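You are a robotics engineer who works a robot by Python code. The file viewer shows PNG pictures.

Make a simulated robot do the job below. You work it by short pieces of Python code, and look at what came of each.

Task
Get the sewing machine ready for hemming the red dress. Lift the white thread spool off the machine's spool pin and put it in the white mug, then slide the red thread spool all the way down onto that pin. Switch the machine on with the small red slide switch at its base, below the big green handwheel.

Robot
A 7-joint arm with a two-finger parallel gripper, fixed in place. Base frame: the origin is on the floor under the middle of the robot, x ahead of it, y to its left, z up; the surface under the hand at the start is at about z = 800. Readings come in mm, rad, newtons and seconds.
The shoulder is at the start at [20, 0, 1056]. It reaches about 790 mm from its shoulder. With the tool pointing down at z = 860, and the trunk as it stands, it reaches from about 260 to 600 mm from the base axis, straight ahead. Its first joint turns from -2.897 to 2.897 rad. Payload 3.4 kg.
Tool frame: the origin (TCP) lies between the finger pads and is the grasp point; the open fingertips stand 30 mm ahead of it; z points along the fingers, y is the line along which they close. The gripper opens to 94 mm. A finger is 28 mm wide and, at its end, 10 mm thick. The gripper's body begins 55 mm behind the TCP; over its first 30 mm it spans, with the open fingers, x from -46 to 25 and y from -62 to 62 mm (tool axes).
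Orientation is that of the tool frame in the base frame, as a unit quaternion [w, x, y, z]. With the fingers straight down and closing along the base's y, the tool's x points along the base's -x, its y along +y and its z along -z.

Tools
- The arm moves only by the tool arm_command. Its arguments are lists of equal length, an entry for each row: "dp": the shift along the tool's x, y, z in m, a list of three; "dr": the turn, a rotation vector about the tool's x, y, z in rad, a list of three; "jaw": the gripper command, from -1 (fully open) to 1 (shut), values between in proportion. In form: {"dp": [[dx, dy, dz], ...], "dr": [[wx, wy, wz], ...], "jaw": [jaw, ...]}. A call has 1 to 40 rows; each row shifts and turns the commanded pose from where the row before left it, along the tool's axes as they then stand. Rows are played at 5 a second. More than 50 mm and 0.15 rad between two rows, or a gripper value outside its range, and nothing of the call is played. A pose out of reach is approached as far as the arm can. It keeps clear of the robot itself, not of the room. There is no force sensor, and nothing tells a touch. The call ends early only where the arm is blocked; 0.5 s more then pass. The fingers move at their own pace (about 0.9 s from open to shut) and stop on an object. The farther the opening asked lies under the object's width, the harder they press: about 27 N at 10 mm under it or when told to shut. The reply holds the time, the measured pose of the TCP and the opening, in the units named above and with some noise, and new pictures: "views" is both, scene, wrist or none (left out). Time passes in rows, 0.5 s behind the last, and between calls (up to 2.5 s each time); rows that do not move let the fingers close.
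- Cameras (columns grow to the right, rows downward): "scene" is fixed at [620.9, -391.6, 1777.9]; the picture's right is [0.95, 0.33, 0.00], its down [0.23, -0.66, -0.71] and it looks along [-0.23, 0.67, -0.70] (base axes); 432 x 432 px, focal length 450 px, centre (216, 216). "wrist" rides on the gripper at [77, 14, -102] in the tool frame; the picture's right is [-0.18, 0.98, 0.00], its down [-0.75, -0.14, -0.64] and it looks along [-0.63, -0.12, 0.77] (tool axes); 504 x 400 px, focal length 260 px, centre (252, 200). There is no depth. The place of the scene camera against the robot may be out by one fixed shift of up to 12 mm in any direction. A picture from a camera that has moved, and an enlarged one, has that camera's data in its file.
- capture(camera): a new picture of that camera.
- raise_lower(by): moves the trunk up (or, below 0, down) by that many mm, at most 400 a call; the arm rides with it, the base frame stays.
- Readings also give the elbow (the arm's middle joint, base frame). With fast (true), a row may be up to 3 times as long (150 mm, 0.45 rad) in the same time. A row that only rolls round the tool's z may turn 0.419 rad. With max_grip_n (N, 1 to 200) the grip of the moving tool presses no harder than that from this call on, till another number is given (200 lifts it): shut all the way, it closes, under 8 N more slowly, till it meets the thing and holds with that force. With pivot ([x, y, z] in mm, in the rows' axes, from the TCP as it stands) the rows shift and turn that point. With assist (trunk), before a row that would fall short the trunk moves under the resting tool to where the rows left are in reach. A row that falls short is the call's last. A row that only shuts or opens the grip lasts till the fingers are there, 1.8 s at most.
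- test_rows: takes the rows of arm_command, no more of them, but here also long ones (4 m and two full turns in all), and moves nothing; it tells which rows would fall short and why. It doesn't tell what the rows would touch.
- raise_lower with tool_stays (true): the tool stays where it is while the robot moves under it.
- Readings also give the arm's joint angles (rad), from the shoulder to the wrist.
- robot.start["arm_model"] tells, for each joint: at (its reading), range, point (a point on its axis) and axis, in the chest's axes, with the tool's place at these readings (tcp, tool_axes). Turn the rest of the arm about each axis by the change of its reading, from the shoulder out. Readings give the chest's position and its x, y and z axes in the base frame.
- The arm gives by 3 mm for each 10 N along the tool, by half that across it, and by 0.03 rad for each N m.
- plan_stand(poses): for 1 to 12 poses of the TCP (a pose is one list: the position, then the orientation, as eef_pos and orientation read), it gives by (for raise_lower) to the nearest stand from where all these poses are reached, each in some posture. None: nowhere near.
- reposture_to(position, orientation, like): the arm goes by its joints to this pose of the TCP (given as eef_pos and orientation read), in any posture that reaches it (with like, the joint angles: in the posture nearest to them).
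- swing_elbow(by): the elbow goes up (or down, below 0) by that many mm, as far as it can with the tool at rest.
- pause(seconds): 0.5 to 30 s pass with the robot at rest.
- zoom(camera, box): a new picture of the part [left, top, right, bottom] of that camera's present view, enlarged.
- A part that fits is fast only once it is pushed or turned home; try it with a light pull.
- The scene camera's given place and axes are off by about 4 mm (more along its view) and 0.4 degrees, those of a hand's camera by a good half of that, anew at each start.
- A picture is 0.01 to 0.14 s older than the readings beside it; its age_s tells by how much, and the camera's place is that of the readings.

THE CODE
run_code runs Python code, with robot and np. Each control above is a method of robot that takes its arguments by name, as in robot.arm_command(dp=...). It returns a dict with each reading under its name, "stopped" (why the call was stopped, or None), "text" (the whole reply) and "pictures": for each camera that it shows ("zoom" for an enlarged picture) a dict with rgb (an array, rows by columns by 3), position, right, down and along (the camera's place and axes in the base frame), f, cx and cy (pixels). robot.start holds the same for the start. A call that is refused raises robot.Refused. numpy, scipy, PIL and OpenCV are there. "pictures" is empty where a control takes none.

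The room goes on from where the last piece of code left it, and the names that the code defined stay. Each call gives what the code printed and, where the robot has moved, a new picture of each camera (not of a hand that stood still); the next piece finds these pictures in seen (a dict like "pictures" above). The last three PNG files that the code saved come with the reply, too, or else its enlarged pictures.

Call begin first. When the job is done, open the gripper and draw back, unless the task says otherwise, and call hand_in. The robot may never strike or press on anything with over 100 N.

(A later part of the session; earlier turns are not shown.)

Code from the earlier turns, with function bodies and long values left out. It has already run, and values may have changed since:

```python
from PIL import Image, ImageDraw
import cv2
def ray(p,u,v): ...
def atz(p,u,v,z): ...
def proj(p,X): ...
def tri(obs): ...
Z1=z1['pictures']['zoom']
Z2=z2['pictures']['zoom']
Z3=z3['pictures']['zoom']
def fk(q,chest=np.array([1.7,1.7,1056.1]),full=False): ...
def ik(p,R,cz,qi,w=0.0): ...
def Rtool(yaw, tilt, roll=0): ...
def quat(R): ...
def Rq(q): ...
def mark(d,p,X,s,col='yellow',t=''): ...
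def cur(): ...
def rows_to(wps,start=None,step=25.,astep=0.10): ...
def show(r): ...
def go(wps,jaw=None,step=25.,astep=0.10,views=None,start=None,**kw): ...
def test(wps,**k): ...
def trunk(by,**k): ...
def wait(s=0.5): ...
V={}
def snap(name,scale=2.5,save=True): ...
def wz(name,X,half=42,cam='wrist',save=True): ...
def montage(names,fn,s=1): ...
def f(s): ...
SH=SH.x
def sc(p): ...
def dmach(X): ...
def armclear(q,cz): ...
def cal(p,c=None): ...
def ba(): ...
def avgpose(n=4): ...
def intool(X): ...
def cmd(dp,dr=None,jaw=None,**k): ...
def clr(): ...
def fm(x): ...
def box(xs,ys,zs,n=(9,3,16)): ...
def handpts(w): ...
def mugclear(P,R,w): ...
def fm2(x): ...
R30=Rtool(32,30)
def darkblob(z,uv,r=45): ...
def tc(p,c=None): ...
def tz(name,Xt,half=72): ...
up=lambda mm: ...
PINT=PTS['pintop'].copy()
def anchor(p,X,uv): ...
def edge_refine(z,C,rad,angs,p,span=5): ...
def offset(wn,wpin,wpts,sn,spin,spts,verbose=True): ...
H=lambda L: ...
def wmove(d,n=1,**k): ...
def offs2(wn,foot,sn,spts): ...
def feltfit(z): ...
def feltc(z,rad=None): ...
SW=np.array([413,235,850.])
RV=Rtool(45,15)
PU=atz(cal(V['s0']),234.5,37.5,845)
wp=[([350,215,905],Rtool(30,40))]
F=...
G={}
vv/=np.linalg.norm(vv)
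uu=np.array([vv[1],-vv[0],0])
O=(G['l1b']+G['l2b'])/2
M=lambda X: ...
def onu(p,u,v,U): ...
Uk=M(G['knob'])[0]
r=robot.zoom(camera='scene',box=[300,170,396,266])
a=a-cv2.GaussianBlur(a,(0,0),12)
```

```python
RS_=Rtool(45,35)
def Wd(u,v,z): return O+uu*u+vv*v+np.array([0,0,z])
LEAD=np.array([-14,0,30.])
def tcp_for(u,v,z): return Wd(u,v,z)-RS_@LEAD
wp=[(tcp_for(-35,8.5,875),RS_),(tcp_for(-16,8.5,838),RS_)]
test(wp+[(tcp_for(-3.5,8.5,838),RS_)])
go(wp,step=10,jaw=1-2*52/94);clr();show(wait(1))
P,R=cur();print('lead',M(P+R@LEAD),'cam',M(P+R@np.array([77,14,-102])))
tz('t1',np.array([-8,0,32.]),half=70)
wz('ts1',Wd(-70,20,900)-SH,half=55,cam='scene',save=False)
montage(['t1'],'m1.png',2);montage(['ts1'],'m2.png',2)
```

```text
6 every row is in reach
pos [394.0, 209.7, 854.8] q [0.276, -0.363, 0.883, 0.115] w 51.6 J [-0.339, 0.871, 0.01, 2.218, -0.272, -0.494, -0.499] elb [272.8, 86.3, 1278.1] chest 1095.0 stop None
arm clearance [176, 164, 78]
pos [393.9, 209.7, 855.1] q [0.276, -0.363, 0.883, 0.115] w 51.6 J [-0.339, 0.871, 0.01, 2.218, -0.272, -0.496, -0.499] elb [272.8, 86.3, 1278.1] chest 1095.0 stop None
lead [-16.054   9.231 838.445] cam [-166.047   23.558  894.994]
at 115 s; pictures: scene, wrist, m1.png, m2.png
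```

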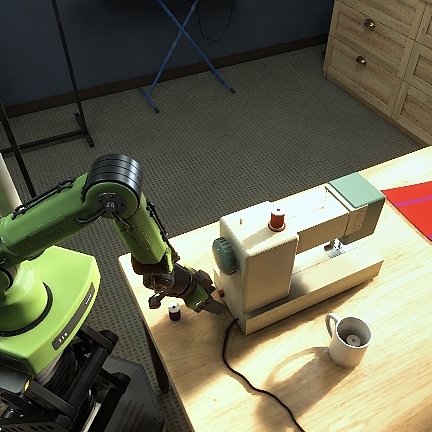

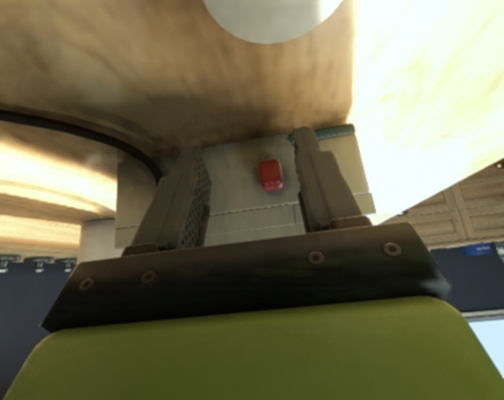

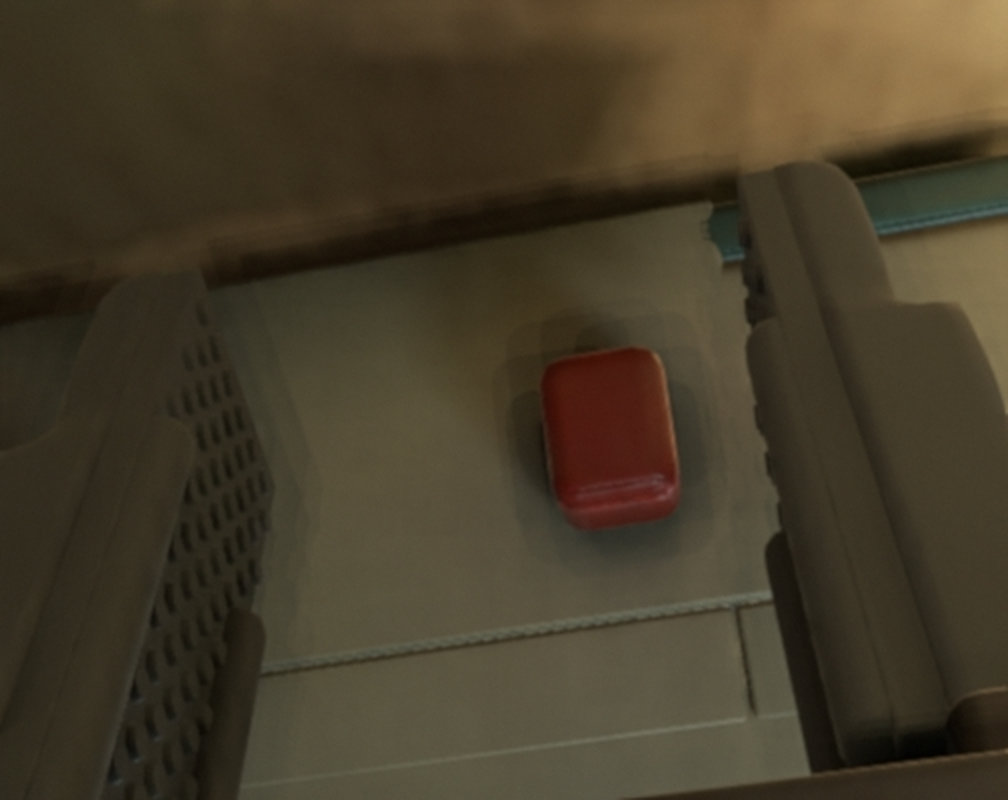

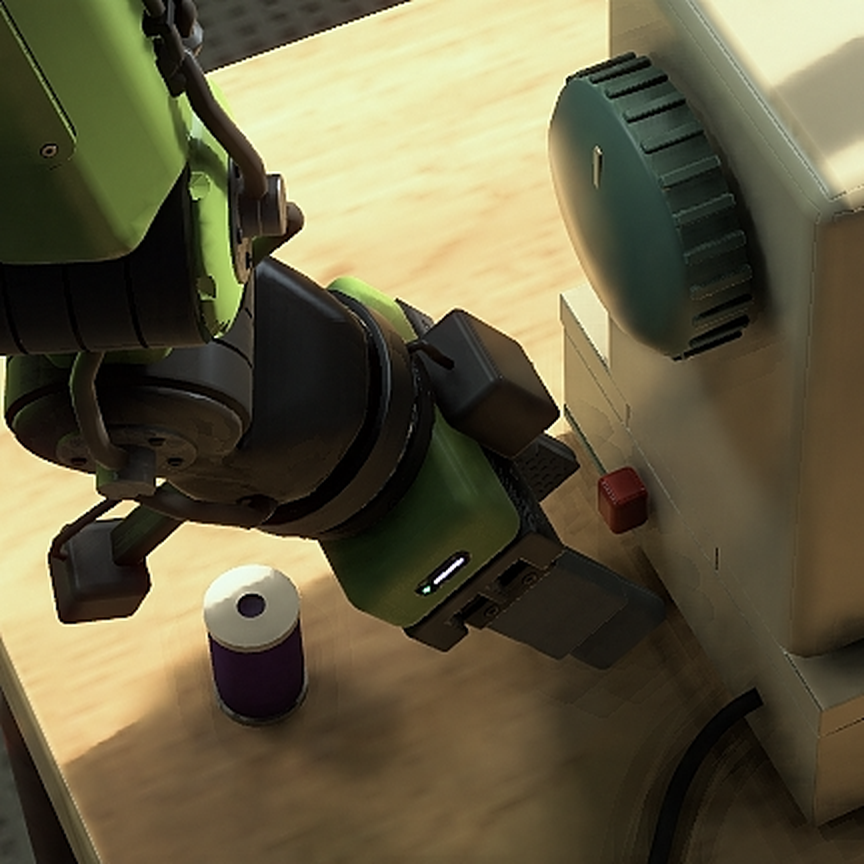

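```python
def mmove(du,dv,dz,n=1,**k):
    d=RS_.T@(uu*du+vv*dv+np.array([0,0,dz]))/n;return cmd([d.tolist()]*n,**k)
mmove(12.3,0,0,4);show(wait(0.5))
P,R=cur();print('lead',M(P+R@LEAD))
tz('t2',np.array([-8,0,32.]),half=70)
cmd([[0,0,0]]*5,jaw=1-2*17/94,max_grip_n=5);show(wait(1.5))
tz('t3',np.array([-8,0,32.]),half=70)
wz('ts3',SW-SH,half=36,cam='scene',save=False)
montage(['t2','t3'],'m1.png',1.5);montage(['ts3'],'m2.png',2)
```

```text
pos [404.1, 218.9, 855.5] q [0.276, -0.363, 0.883, 0.115] w 51.6 J [-0.356, 0.876, 0.012, 2.173, -0.255, -0.461, -0.466] elb [269.7, 92.4, 1276.1] chest 1095.0 stop None
pos [404.2, 218.7, 855.5] q [0.276, -0.363, 0.883, 0.115] w 51.6 J [-0.356, 0.876, 0.012, 2.173, -0.255, -0.461, -0.466] elb [269.7, 92.4, 1276.1] chest 1095.0 stop None
lead [ -2.406   8.329 838.845]
pos [404.5, 217.5, 856.3] q [0.279, -0.363, 0.882, 0.115] w 17.0 J [-0.354, 0.878, 0.012, 2.169, -0.257, -0.461, -0.471] elb [272.3, 93.8, 1276.7] chest 1095.0 stop None
pos [403.9, 217.6, 856.1] q [0.278, -0.363, 0.882, 0.116] w 17.0 J [-0.354, 0.878, 0.012, 2.171, -0.257, -0.461, -0.471] elb [275.0, 94.6, 1275.4] chest 1095.0 stop None
at 122 s; pictures: scene, wrist, m1.png, m2.png
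```

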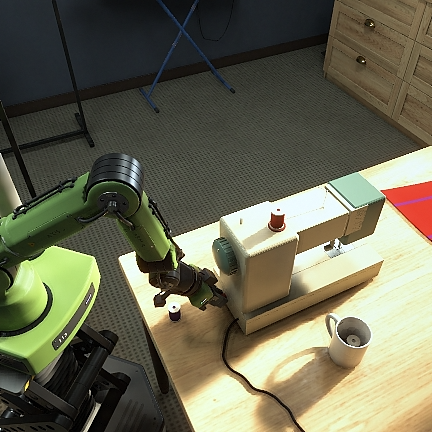

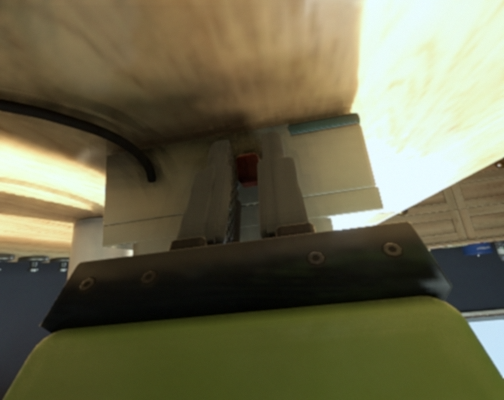

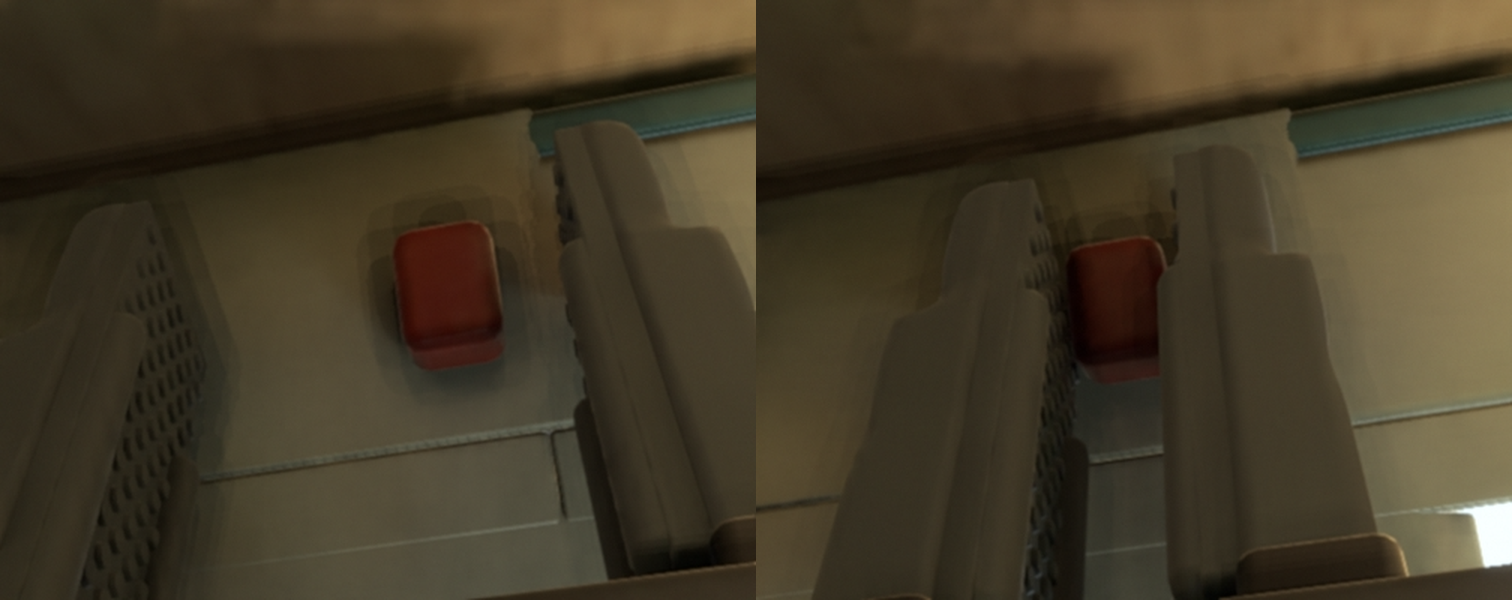

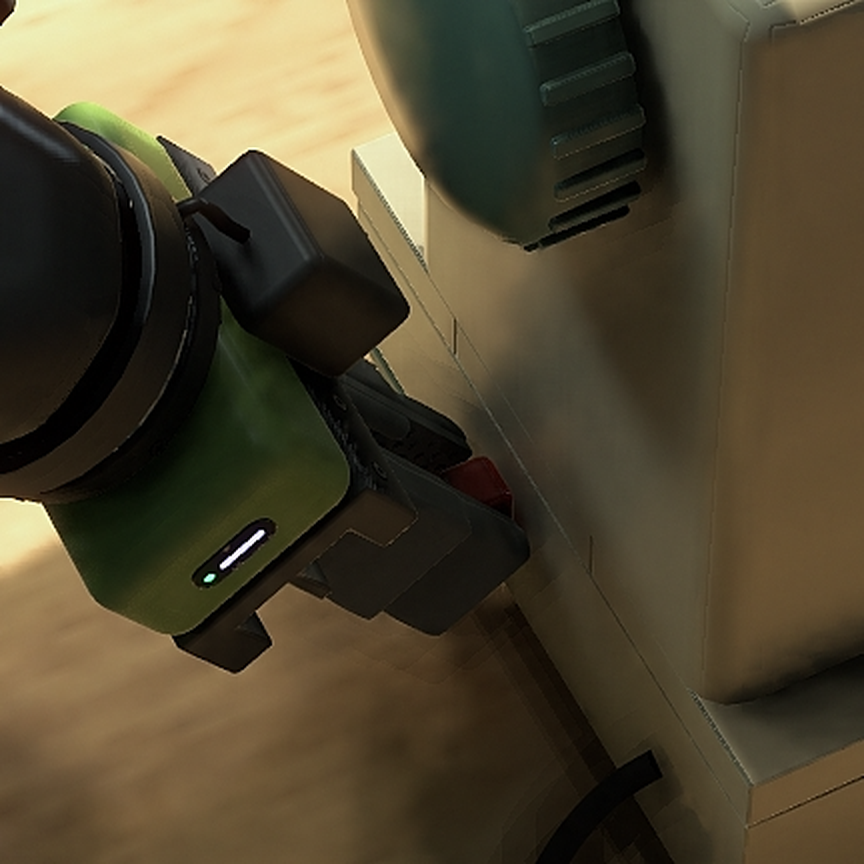

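```python
cmd([[0,0,0]]*3,jaw=1-2*52/94);show(wait(1.0))
tz('t4',np.array([-8,0,32.]),half=70)
mmove(0,-10,0,3);show(wait(0.5))
cmd([[0,0,0]]*5,jaw=1-2*17/94,max_grip_n=5);show(wait(1.5))
tz('t5',np.array([-8,0,32.]),half=70)
r=robot.zoom(camera='scene',box=[300,170,396,266]);V['head1']=r['pictures']['zoom']
montage(['t4','t5'],'m1.png',1.5);montage(['head0','head1'],'m2.png',1.7)
```

```text
pos [403.9, 218.1, 856.3] q [0.277, -0.363, 0.882, 0.114] w 51.9 J [-0.356, 0.876, 0.012, 2.169, -0.255, -0.457, -0.468] elb [271.8, 94.3, 1277.8] chest 1095.0 stop None
pos [403.9, 218.1, 856.3] q [0.277, -0.363, 0.882, 0.114] w 51.9 J [-0.356, 0.876, 0.012, 2.169, -0.255, -0.457, -0.468] elb [271.8, 94.3, 1277.8] chest 1095.0 stop None
pos [409.6, 210.9, 855.9] q [0.277, -0.363, 0.882, 0.114] w 51.9 J [-0.328, 0.88, 0.007, 2.157, -0.274, -0.438, -0.497] elb [274.3, 86.7, 1273.0] chest 1095.0 stop None
pos [409.7, 210.9, 856.0] q [0.277, -0.363, 0.882, 0.114] w 51.9 J [-0.328, 0.878, 0.007, 2.157, -0.274, -0.438, -0.497] elb [274.3, 86.7, 1273.0] chest 1095.0 stop None
pos [407.7, 213.9, 856.4] q [0.276, -0.365, 0.881, 0.118] w 17.8 J [-0.328, 0.88, 0.01, 2.159, -0.279, -0.44, -0.503] elb [277.6, 86.9, 1277.3] chest 1095.6 stop None
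pos [407.7, 213.9, 856.4] q [0.276, -0.365, 0.881, 0.118] w 17.8 J [-0.328, 0.88, 0.01, 2.159, -0.279, -0.44, -0.503] elb [277.6, 86.9, 1277.3] chest 1095.6 stop None
at 131 s; pictures: scene, wrist, m1.png, m2.png
```

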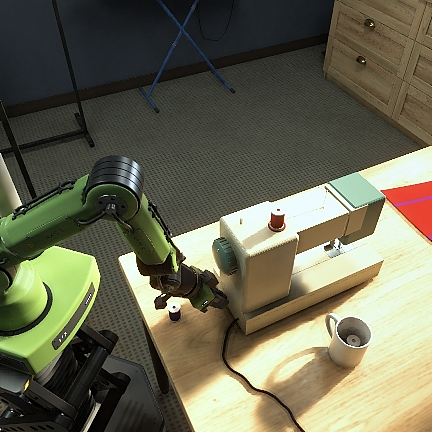

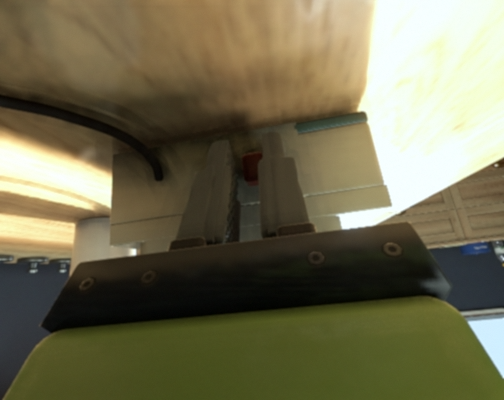

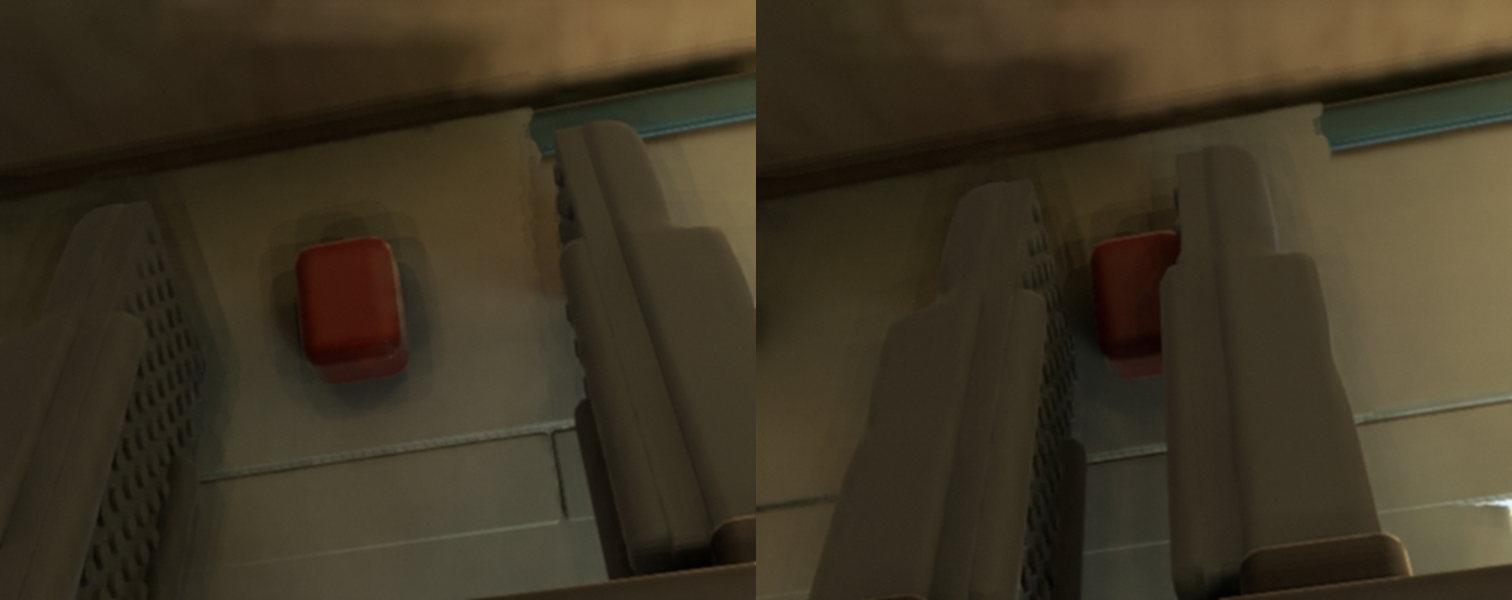

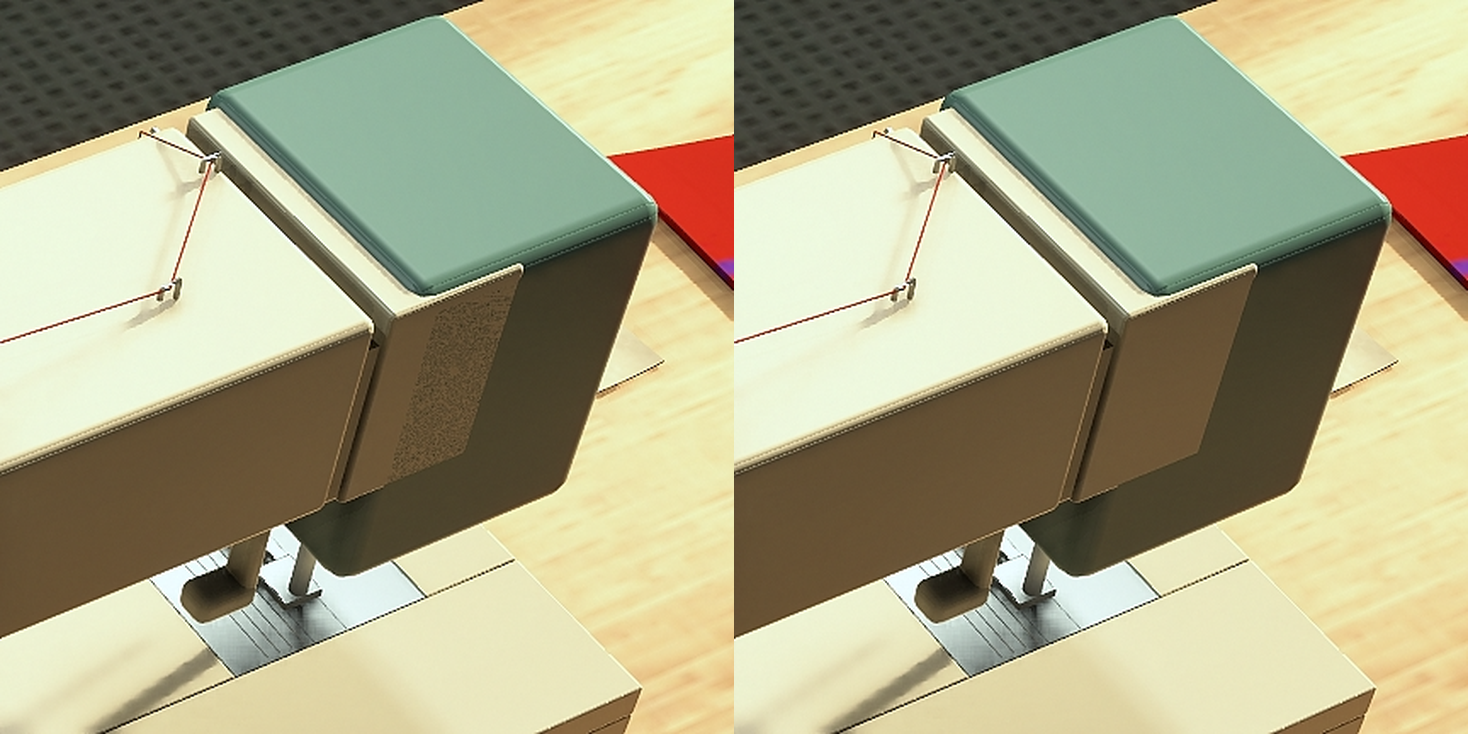

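```python
cmd([[0,0,0]]*3,jaw=1-2*56/94);show(wait(1.0))
mmove(-22,0,6,3)
mmove(-25,0,40,4,max_grip_n=200);show(wait(1))
z=wz('t6',Wd(-6,10,840),half=60,save=False)
wz('ts6',SW-SH,half=36,cam='scene',save=False)
rgb=z['rgb'].astype(float);m=(rgb[:,:,0]>1.8*rgb[:,:,1])&(rgb[:,:,0]>35)
n,l,st,c=cv2.connectedComponentsWithStats(m.astype(np.uint8));k=1+np.argmax(st[1:,4]);print('knob now',M(onu(cal(z),*c[k],-9)))
montage(['t6'],'m1.png',2);montage(['ss','ts6'],'m2.png',1.7)
```

```text
pos [409.5, 210.9, 856.8] q [0.279, -0.362, 0.882, 0.116] w 55.3 J [-0.325, 0.881, 0.009, 2.162, -0.279, -0.454, -0.503] elb [276.8, 85.0, 1276.1] chest 1094.9 stop None
pos [409.5, 210.9, 856.7] q [0.279, -0.362, 0.882, 0.116] w 55.3 J [-0.325, 0.881, 0.009, 2.162, -0.279, -0.452, -0.503] elb [276.8, 85.0, 1276.1] chest 1094.9 stop None
pos [394.9, 194.6, 860.4] q [0.28, -0.362, 0.881, 0.117] w 55.3 J [-0.288, 0.852, 0.007, 2.253, -0.311, -0.503, -0.562] elb [273.0, 74.4, 1283.0] chest 1094.9 stop None
pos [377.1, 177.3, 901.8] q [0.279, -0.362, 0.882, 0.116] w 55.3 J [-0.243, 0.698, 0.002, 2.372, -0.337, -0.452, -0.602] elb [246.7, 57.5, 1323.7] chest 1094.9 stop None
pos [377.2, 177.5, 901.6] q [0.279, -0.362, 0.882, 0.116] w 55.3 J [-0.243, 0.7, 0.002, 2.37, -0.337, -0.452, -0.602] elb [249.4, 56.9, 1321.6] chest 1094.9 stop None
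knob now [ -9.      4.909 837.727]
at 137 s; pictures: scene, wrist, m1.png, m2.png
```

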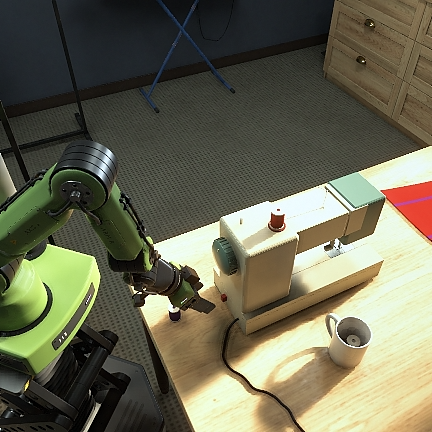

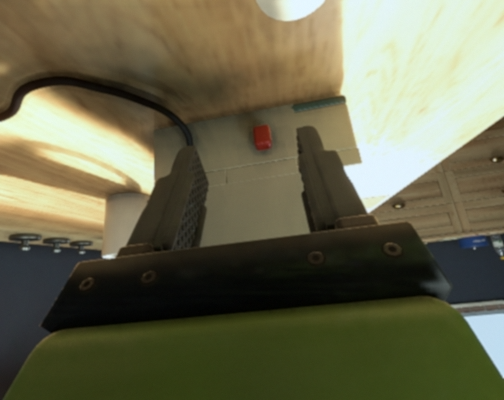

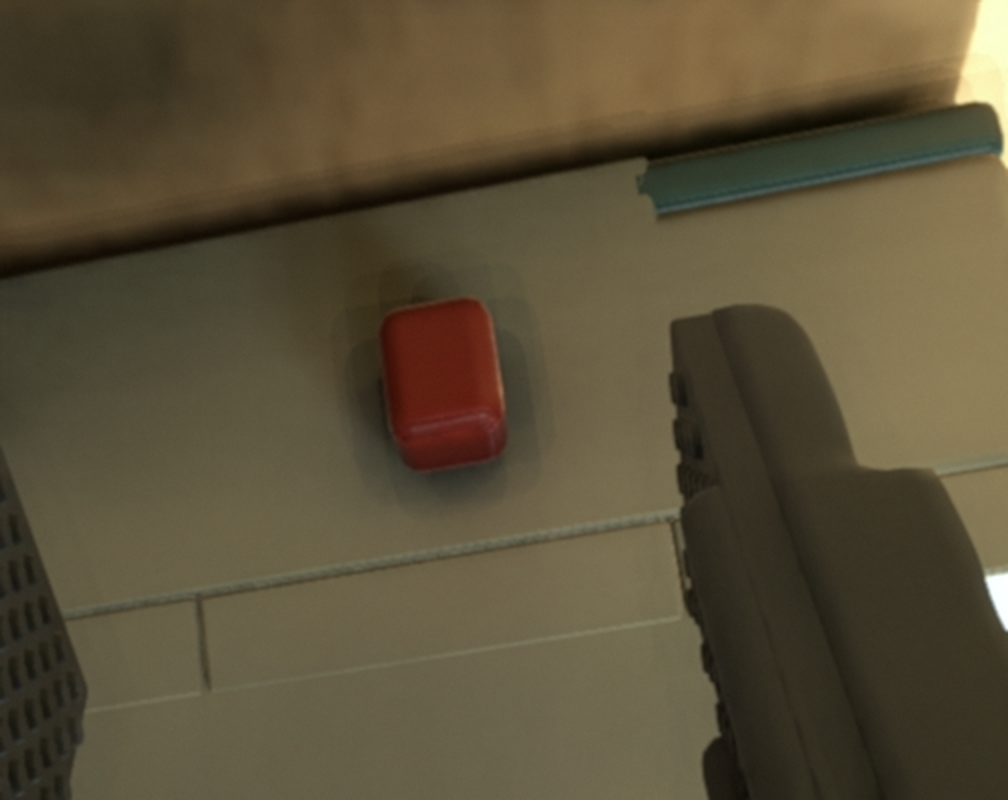

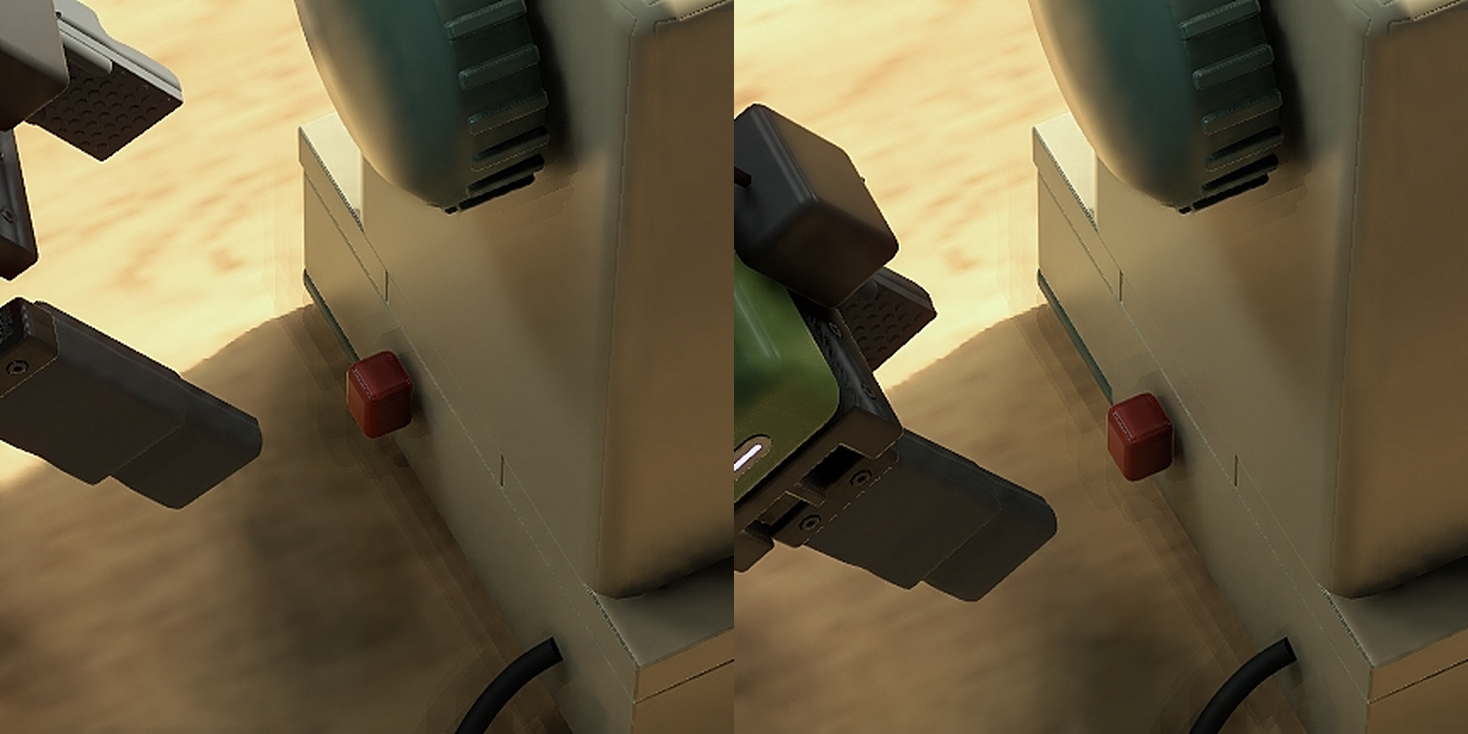

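```python
wp=[([335,175,965],Rtool(45,20)),([330,175,1110],RV)]
test(wp);go(wp,step=20,jaw=-1)
trunk(95)
wp=[([430,330,1200],Rtool(0,20))]
test(wp);go(wp,step=22);wait(1)
snap('c2',save=False)
r=robot.zoom(camera='wrist',box=[290,40,416,140]);V['front1']=r['pictures']['zoom']
a=Image.fromarray(V['c']['rgb']).crop((290,40,416,140)).resize((756,600),Image.LANCZOS);b=Image.fromarray(V['c2']['rgb']).crop((290,40,416,140)).resize((756,600),Image.LANCZOS)
Mx=Image.new('RGB',(1512,600));Mx.paste(a,(0,0));Mx.paste(b,(756,0));Mx.save('m1.png')
montage(['c','c2'],'m2.png',1.5);montage(['front1'],'m3.png',2)
```

```text
10 every row is in reach
pos [331.9, 175.2, 1109.5] q [0.122, -0.38, 0.916, 0.047] w 93.6 J [-0.422, 0.103, 0.016, 2.012, -0.117, 0.771, -0.257] elb [80.7, 25.9, 1413.9] chest 1094.6 stop None
pos [331.3, 175.1, 1204.4] q [0.121, -0.38, 0.916, 0.047] w 93.6 J [-0.438, 0.101, -0.002, 2.016, -0.12, 0.77, -0.255] elb [82.2, 29.7, 1508.4] chest 1189.5 stop None
8 every row is in reach
pos [431.6, 330.2, 1201.5] q [0.17, -0.001, 0.985, 0.002] w 93.6 J [-0.836, 0.648, 0.0, 1.185, 0.489, 1.016, 0.38] elb [167.6, 166.7, 1425.4] chest 1189.3 stop None
at 145 s; pictures: scene, wrist, m1.png, m2.png, m3.png
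```

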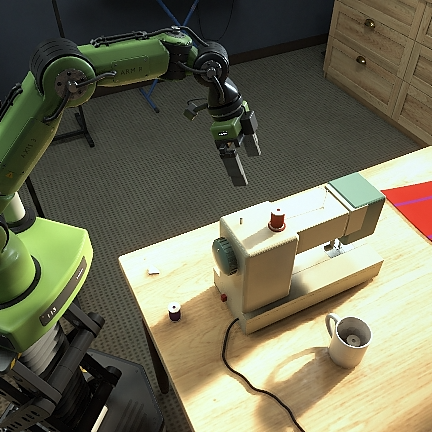

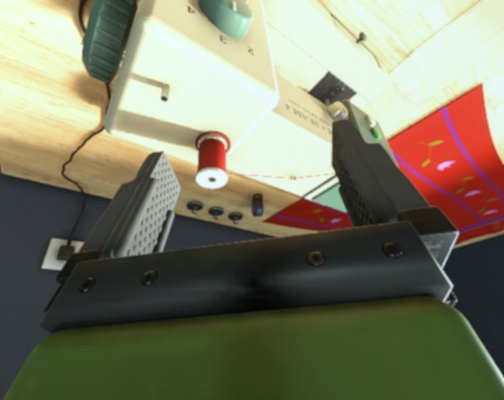

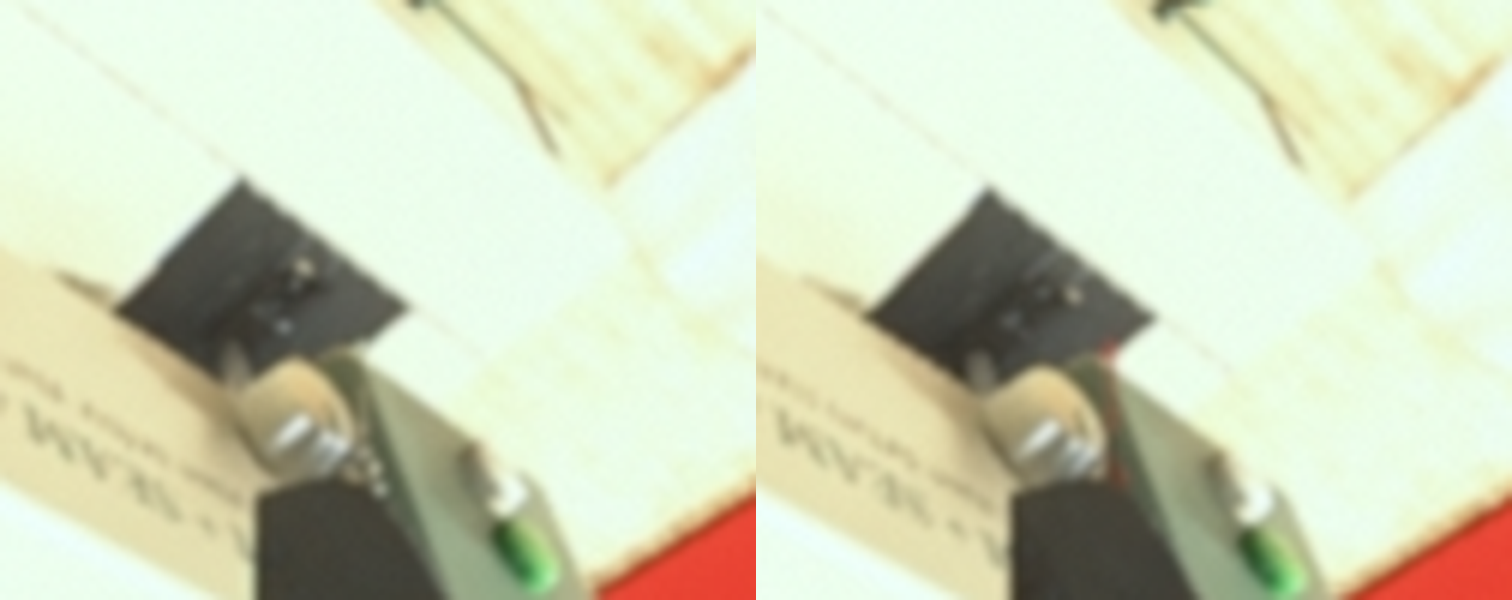

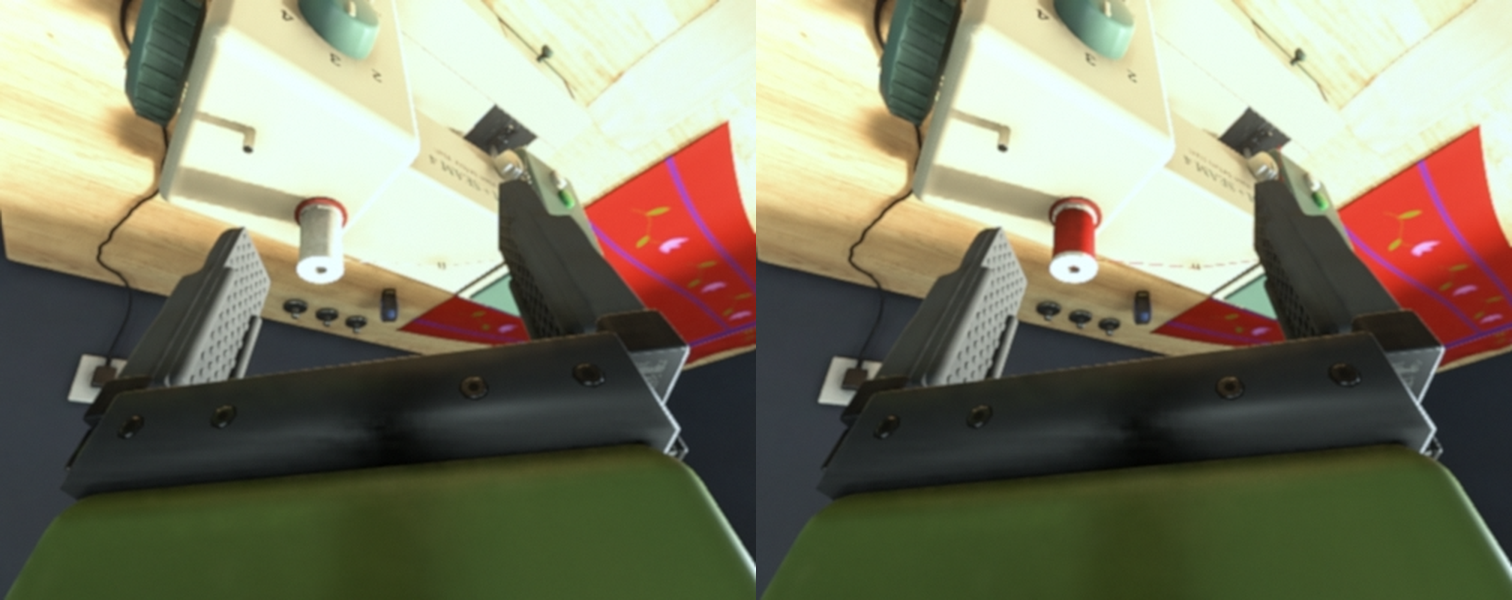

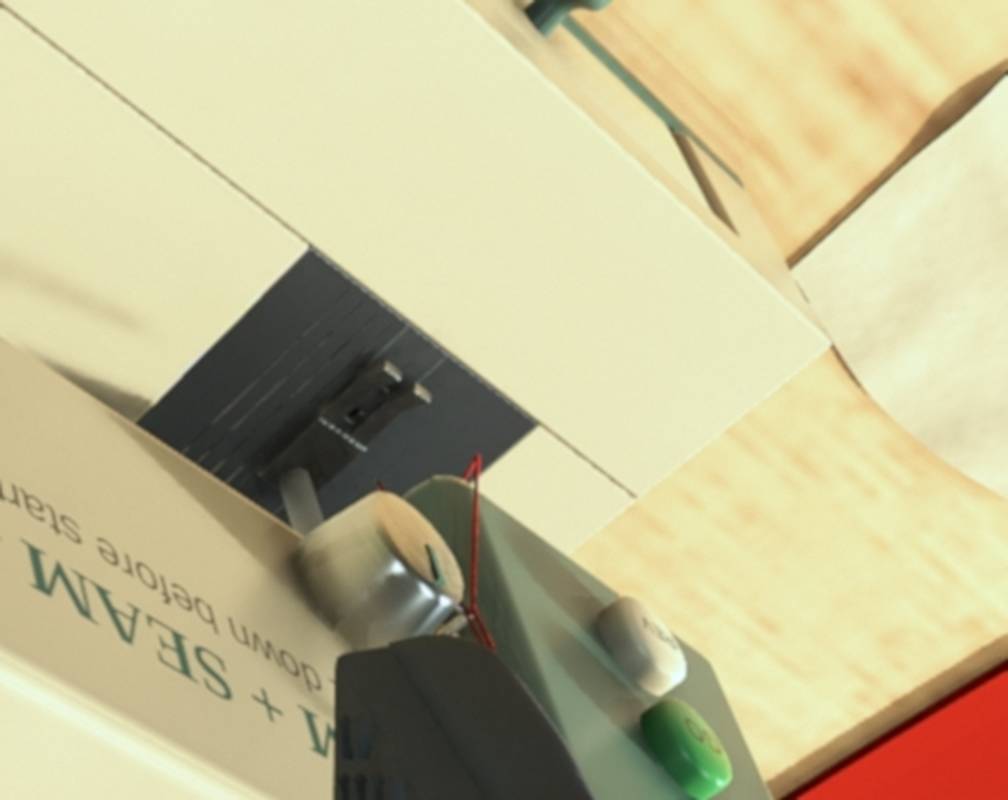

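```python
wp=[([320,430,1190],Rtool(10,25)),([320,440,1010],Rtool(10,30))]
test(wp);go(wp,step=22);clr();wait(1)
snap('f1',save=False)
wz('f2',Wd(330,30,930),half=60,save=False)
for n in ('f1','f2'): Image.fromarray(V[n]['rgb'][::-1,::-1]).resize((1008,800),Image.LANCZOS).save(n+'.png')
```

```text
15 every row is in reach
pos [319.6, 440.5, 1008.1] q [0.261, -0.083, 0.961, 0.022] w 93.6 J [-1.143, 0.927, 0.129, 1.517, 0.588, 0.337, 0.731] elb [130.1, 253.4, 1356.7] chest 1188.6 stop None
arm clearance [305, 259, 191]
at 150 s; pictures: scene, wrist, f1.png, f2.png
```

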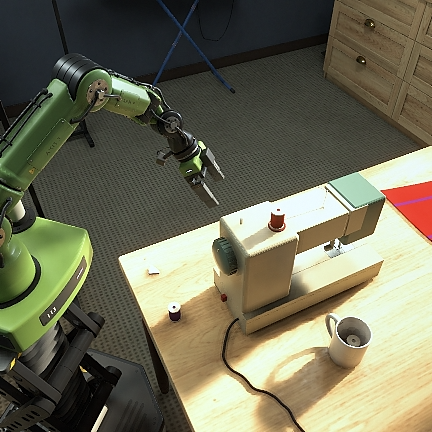

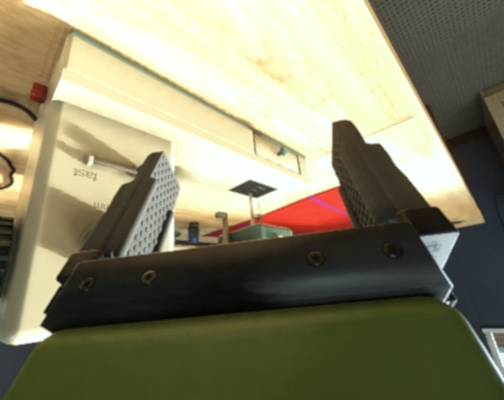

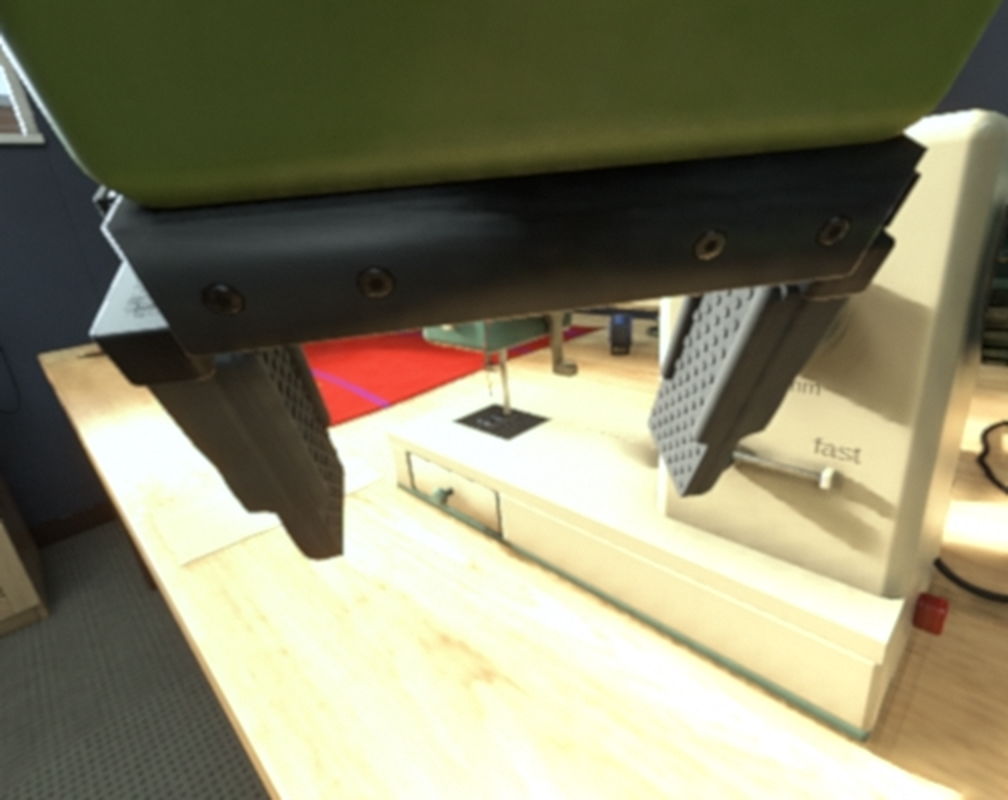

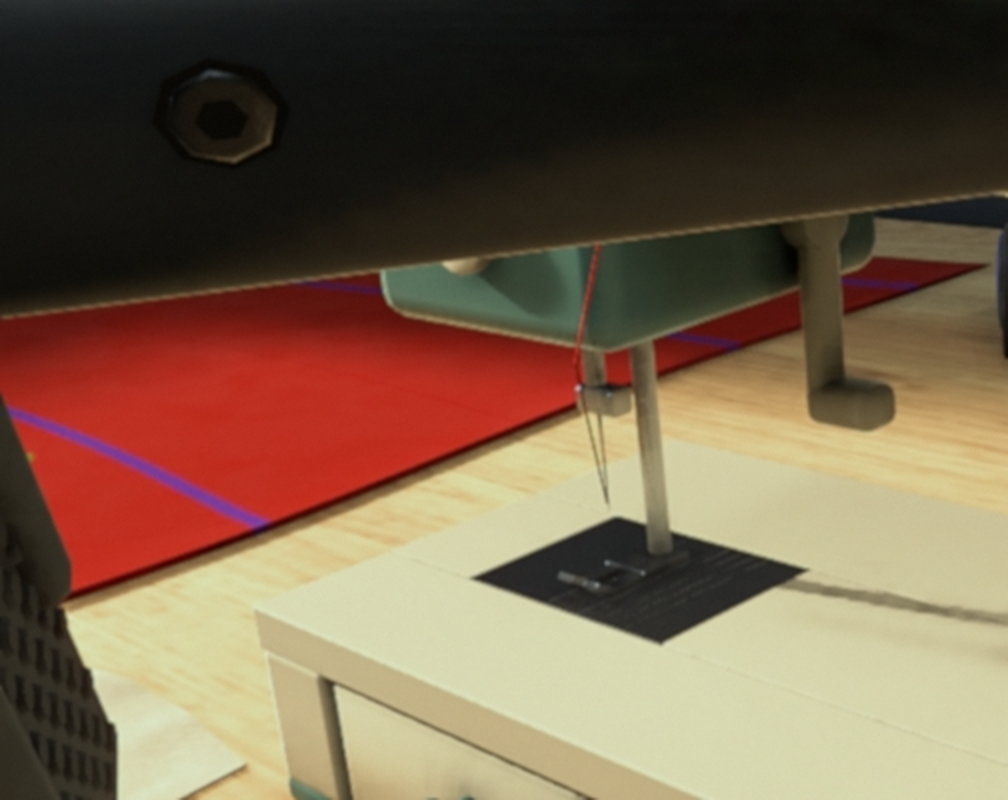

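```python
wp=[([310,420,1200],Rtool(10,20)),([320,150,1300],Rtool(10,0))]
test(wp);go(wp,step=25,jaw=-1);show(wait(2))
for n,b,old in (('e1_',[200,170,320,290],Z1),('e2_',[130,215,250,335],Z2),('e3_',[290,280,410,400],Z3)):
    V[n]=robot.zoom(camera='scene',box=b)['pictures']['zoom'];V[n+'o']=old
montage(['e1_o','e2_o','e3_o'],'before.png',1.1);montage(['e1_','e2_','e3_'],'after.png',1.1)
```

```text
20 every row is in reach
pos [317.4, 150.1, 1301.3] q [0.001, -0.089, 0.996, -0.001] w 93.6 J [-0.405, 0.12, 0.089, 1.578, 0.096, 1.44, 0.222] elb [86.1, 32.1, 1503.8] chest 1189.6 stop None
pos [318.9, 150.3, 1301.6] q [0.0, -0.089, 0.996, -0.002] w 93.6 J [-0.414, 0.122, 0.086, 1.578, 0.103, 1.44, 0.218] elb [86.1, 32.1, 1503.8] chest 1189.6 stop None
at 156 s; pictures: scene, wrist, before.png, after.png
```

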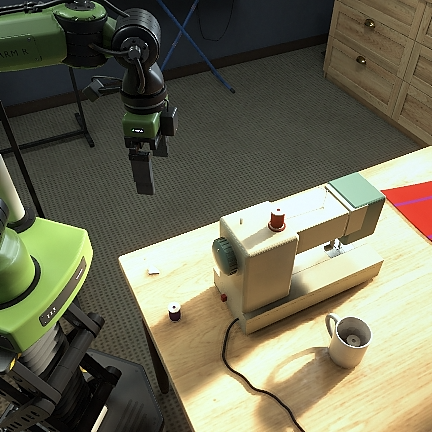

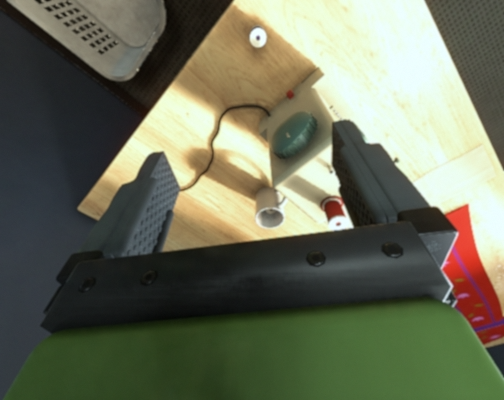

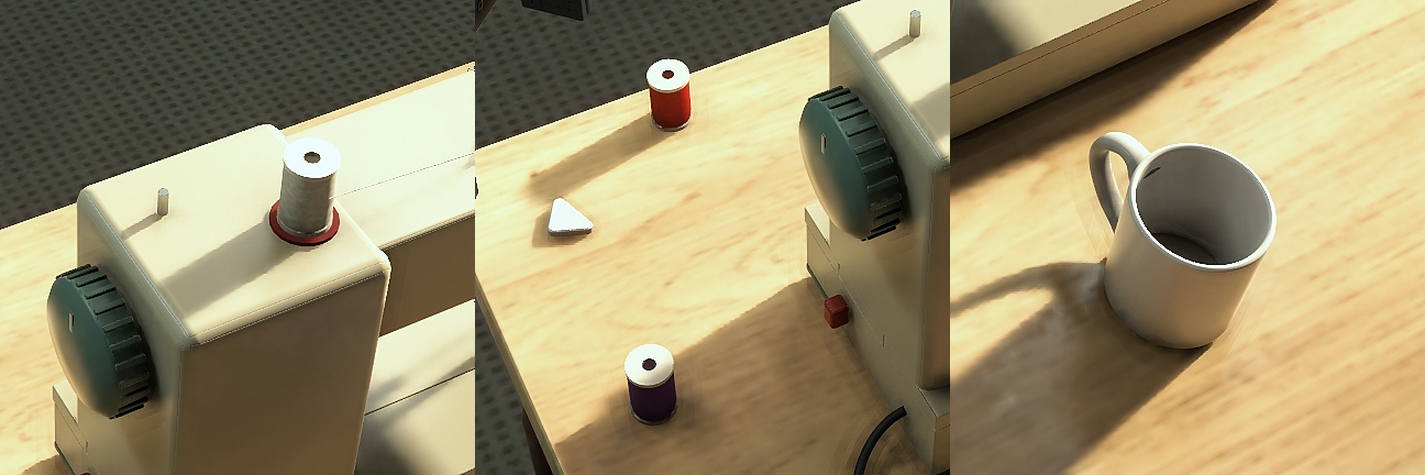

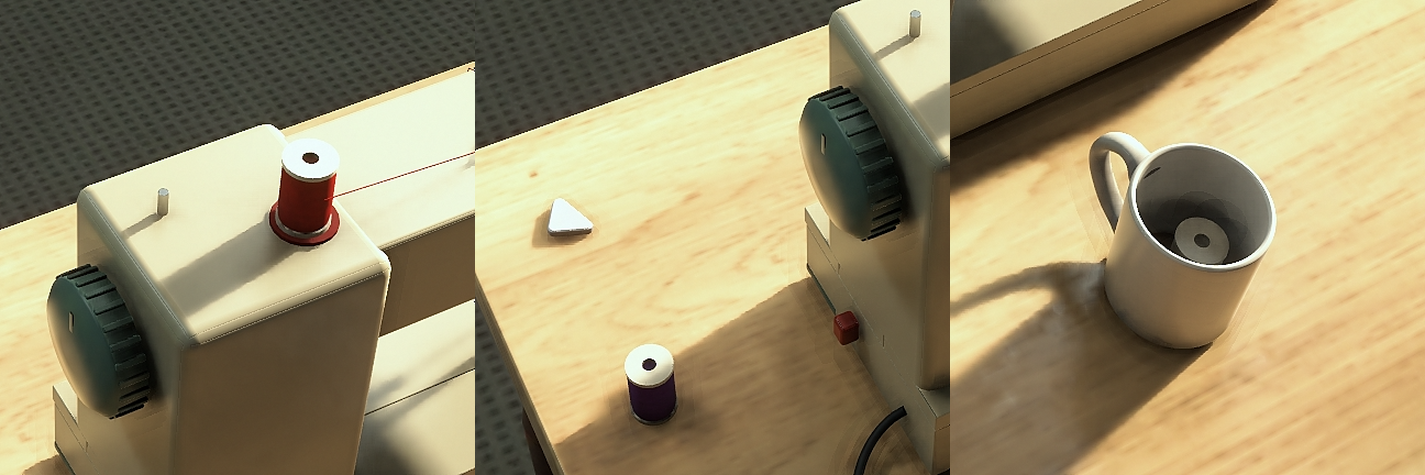

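Request:
hand_in()

```text
Handed in.
```

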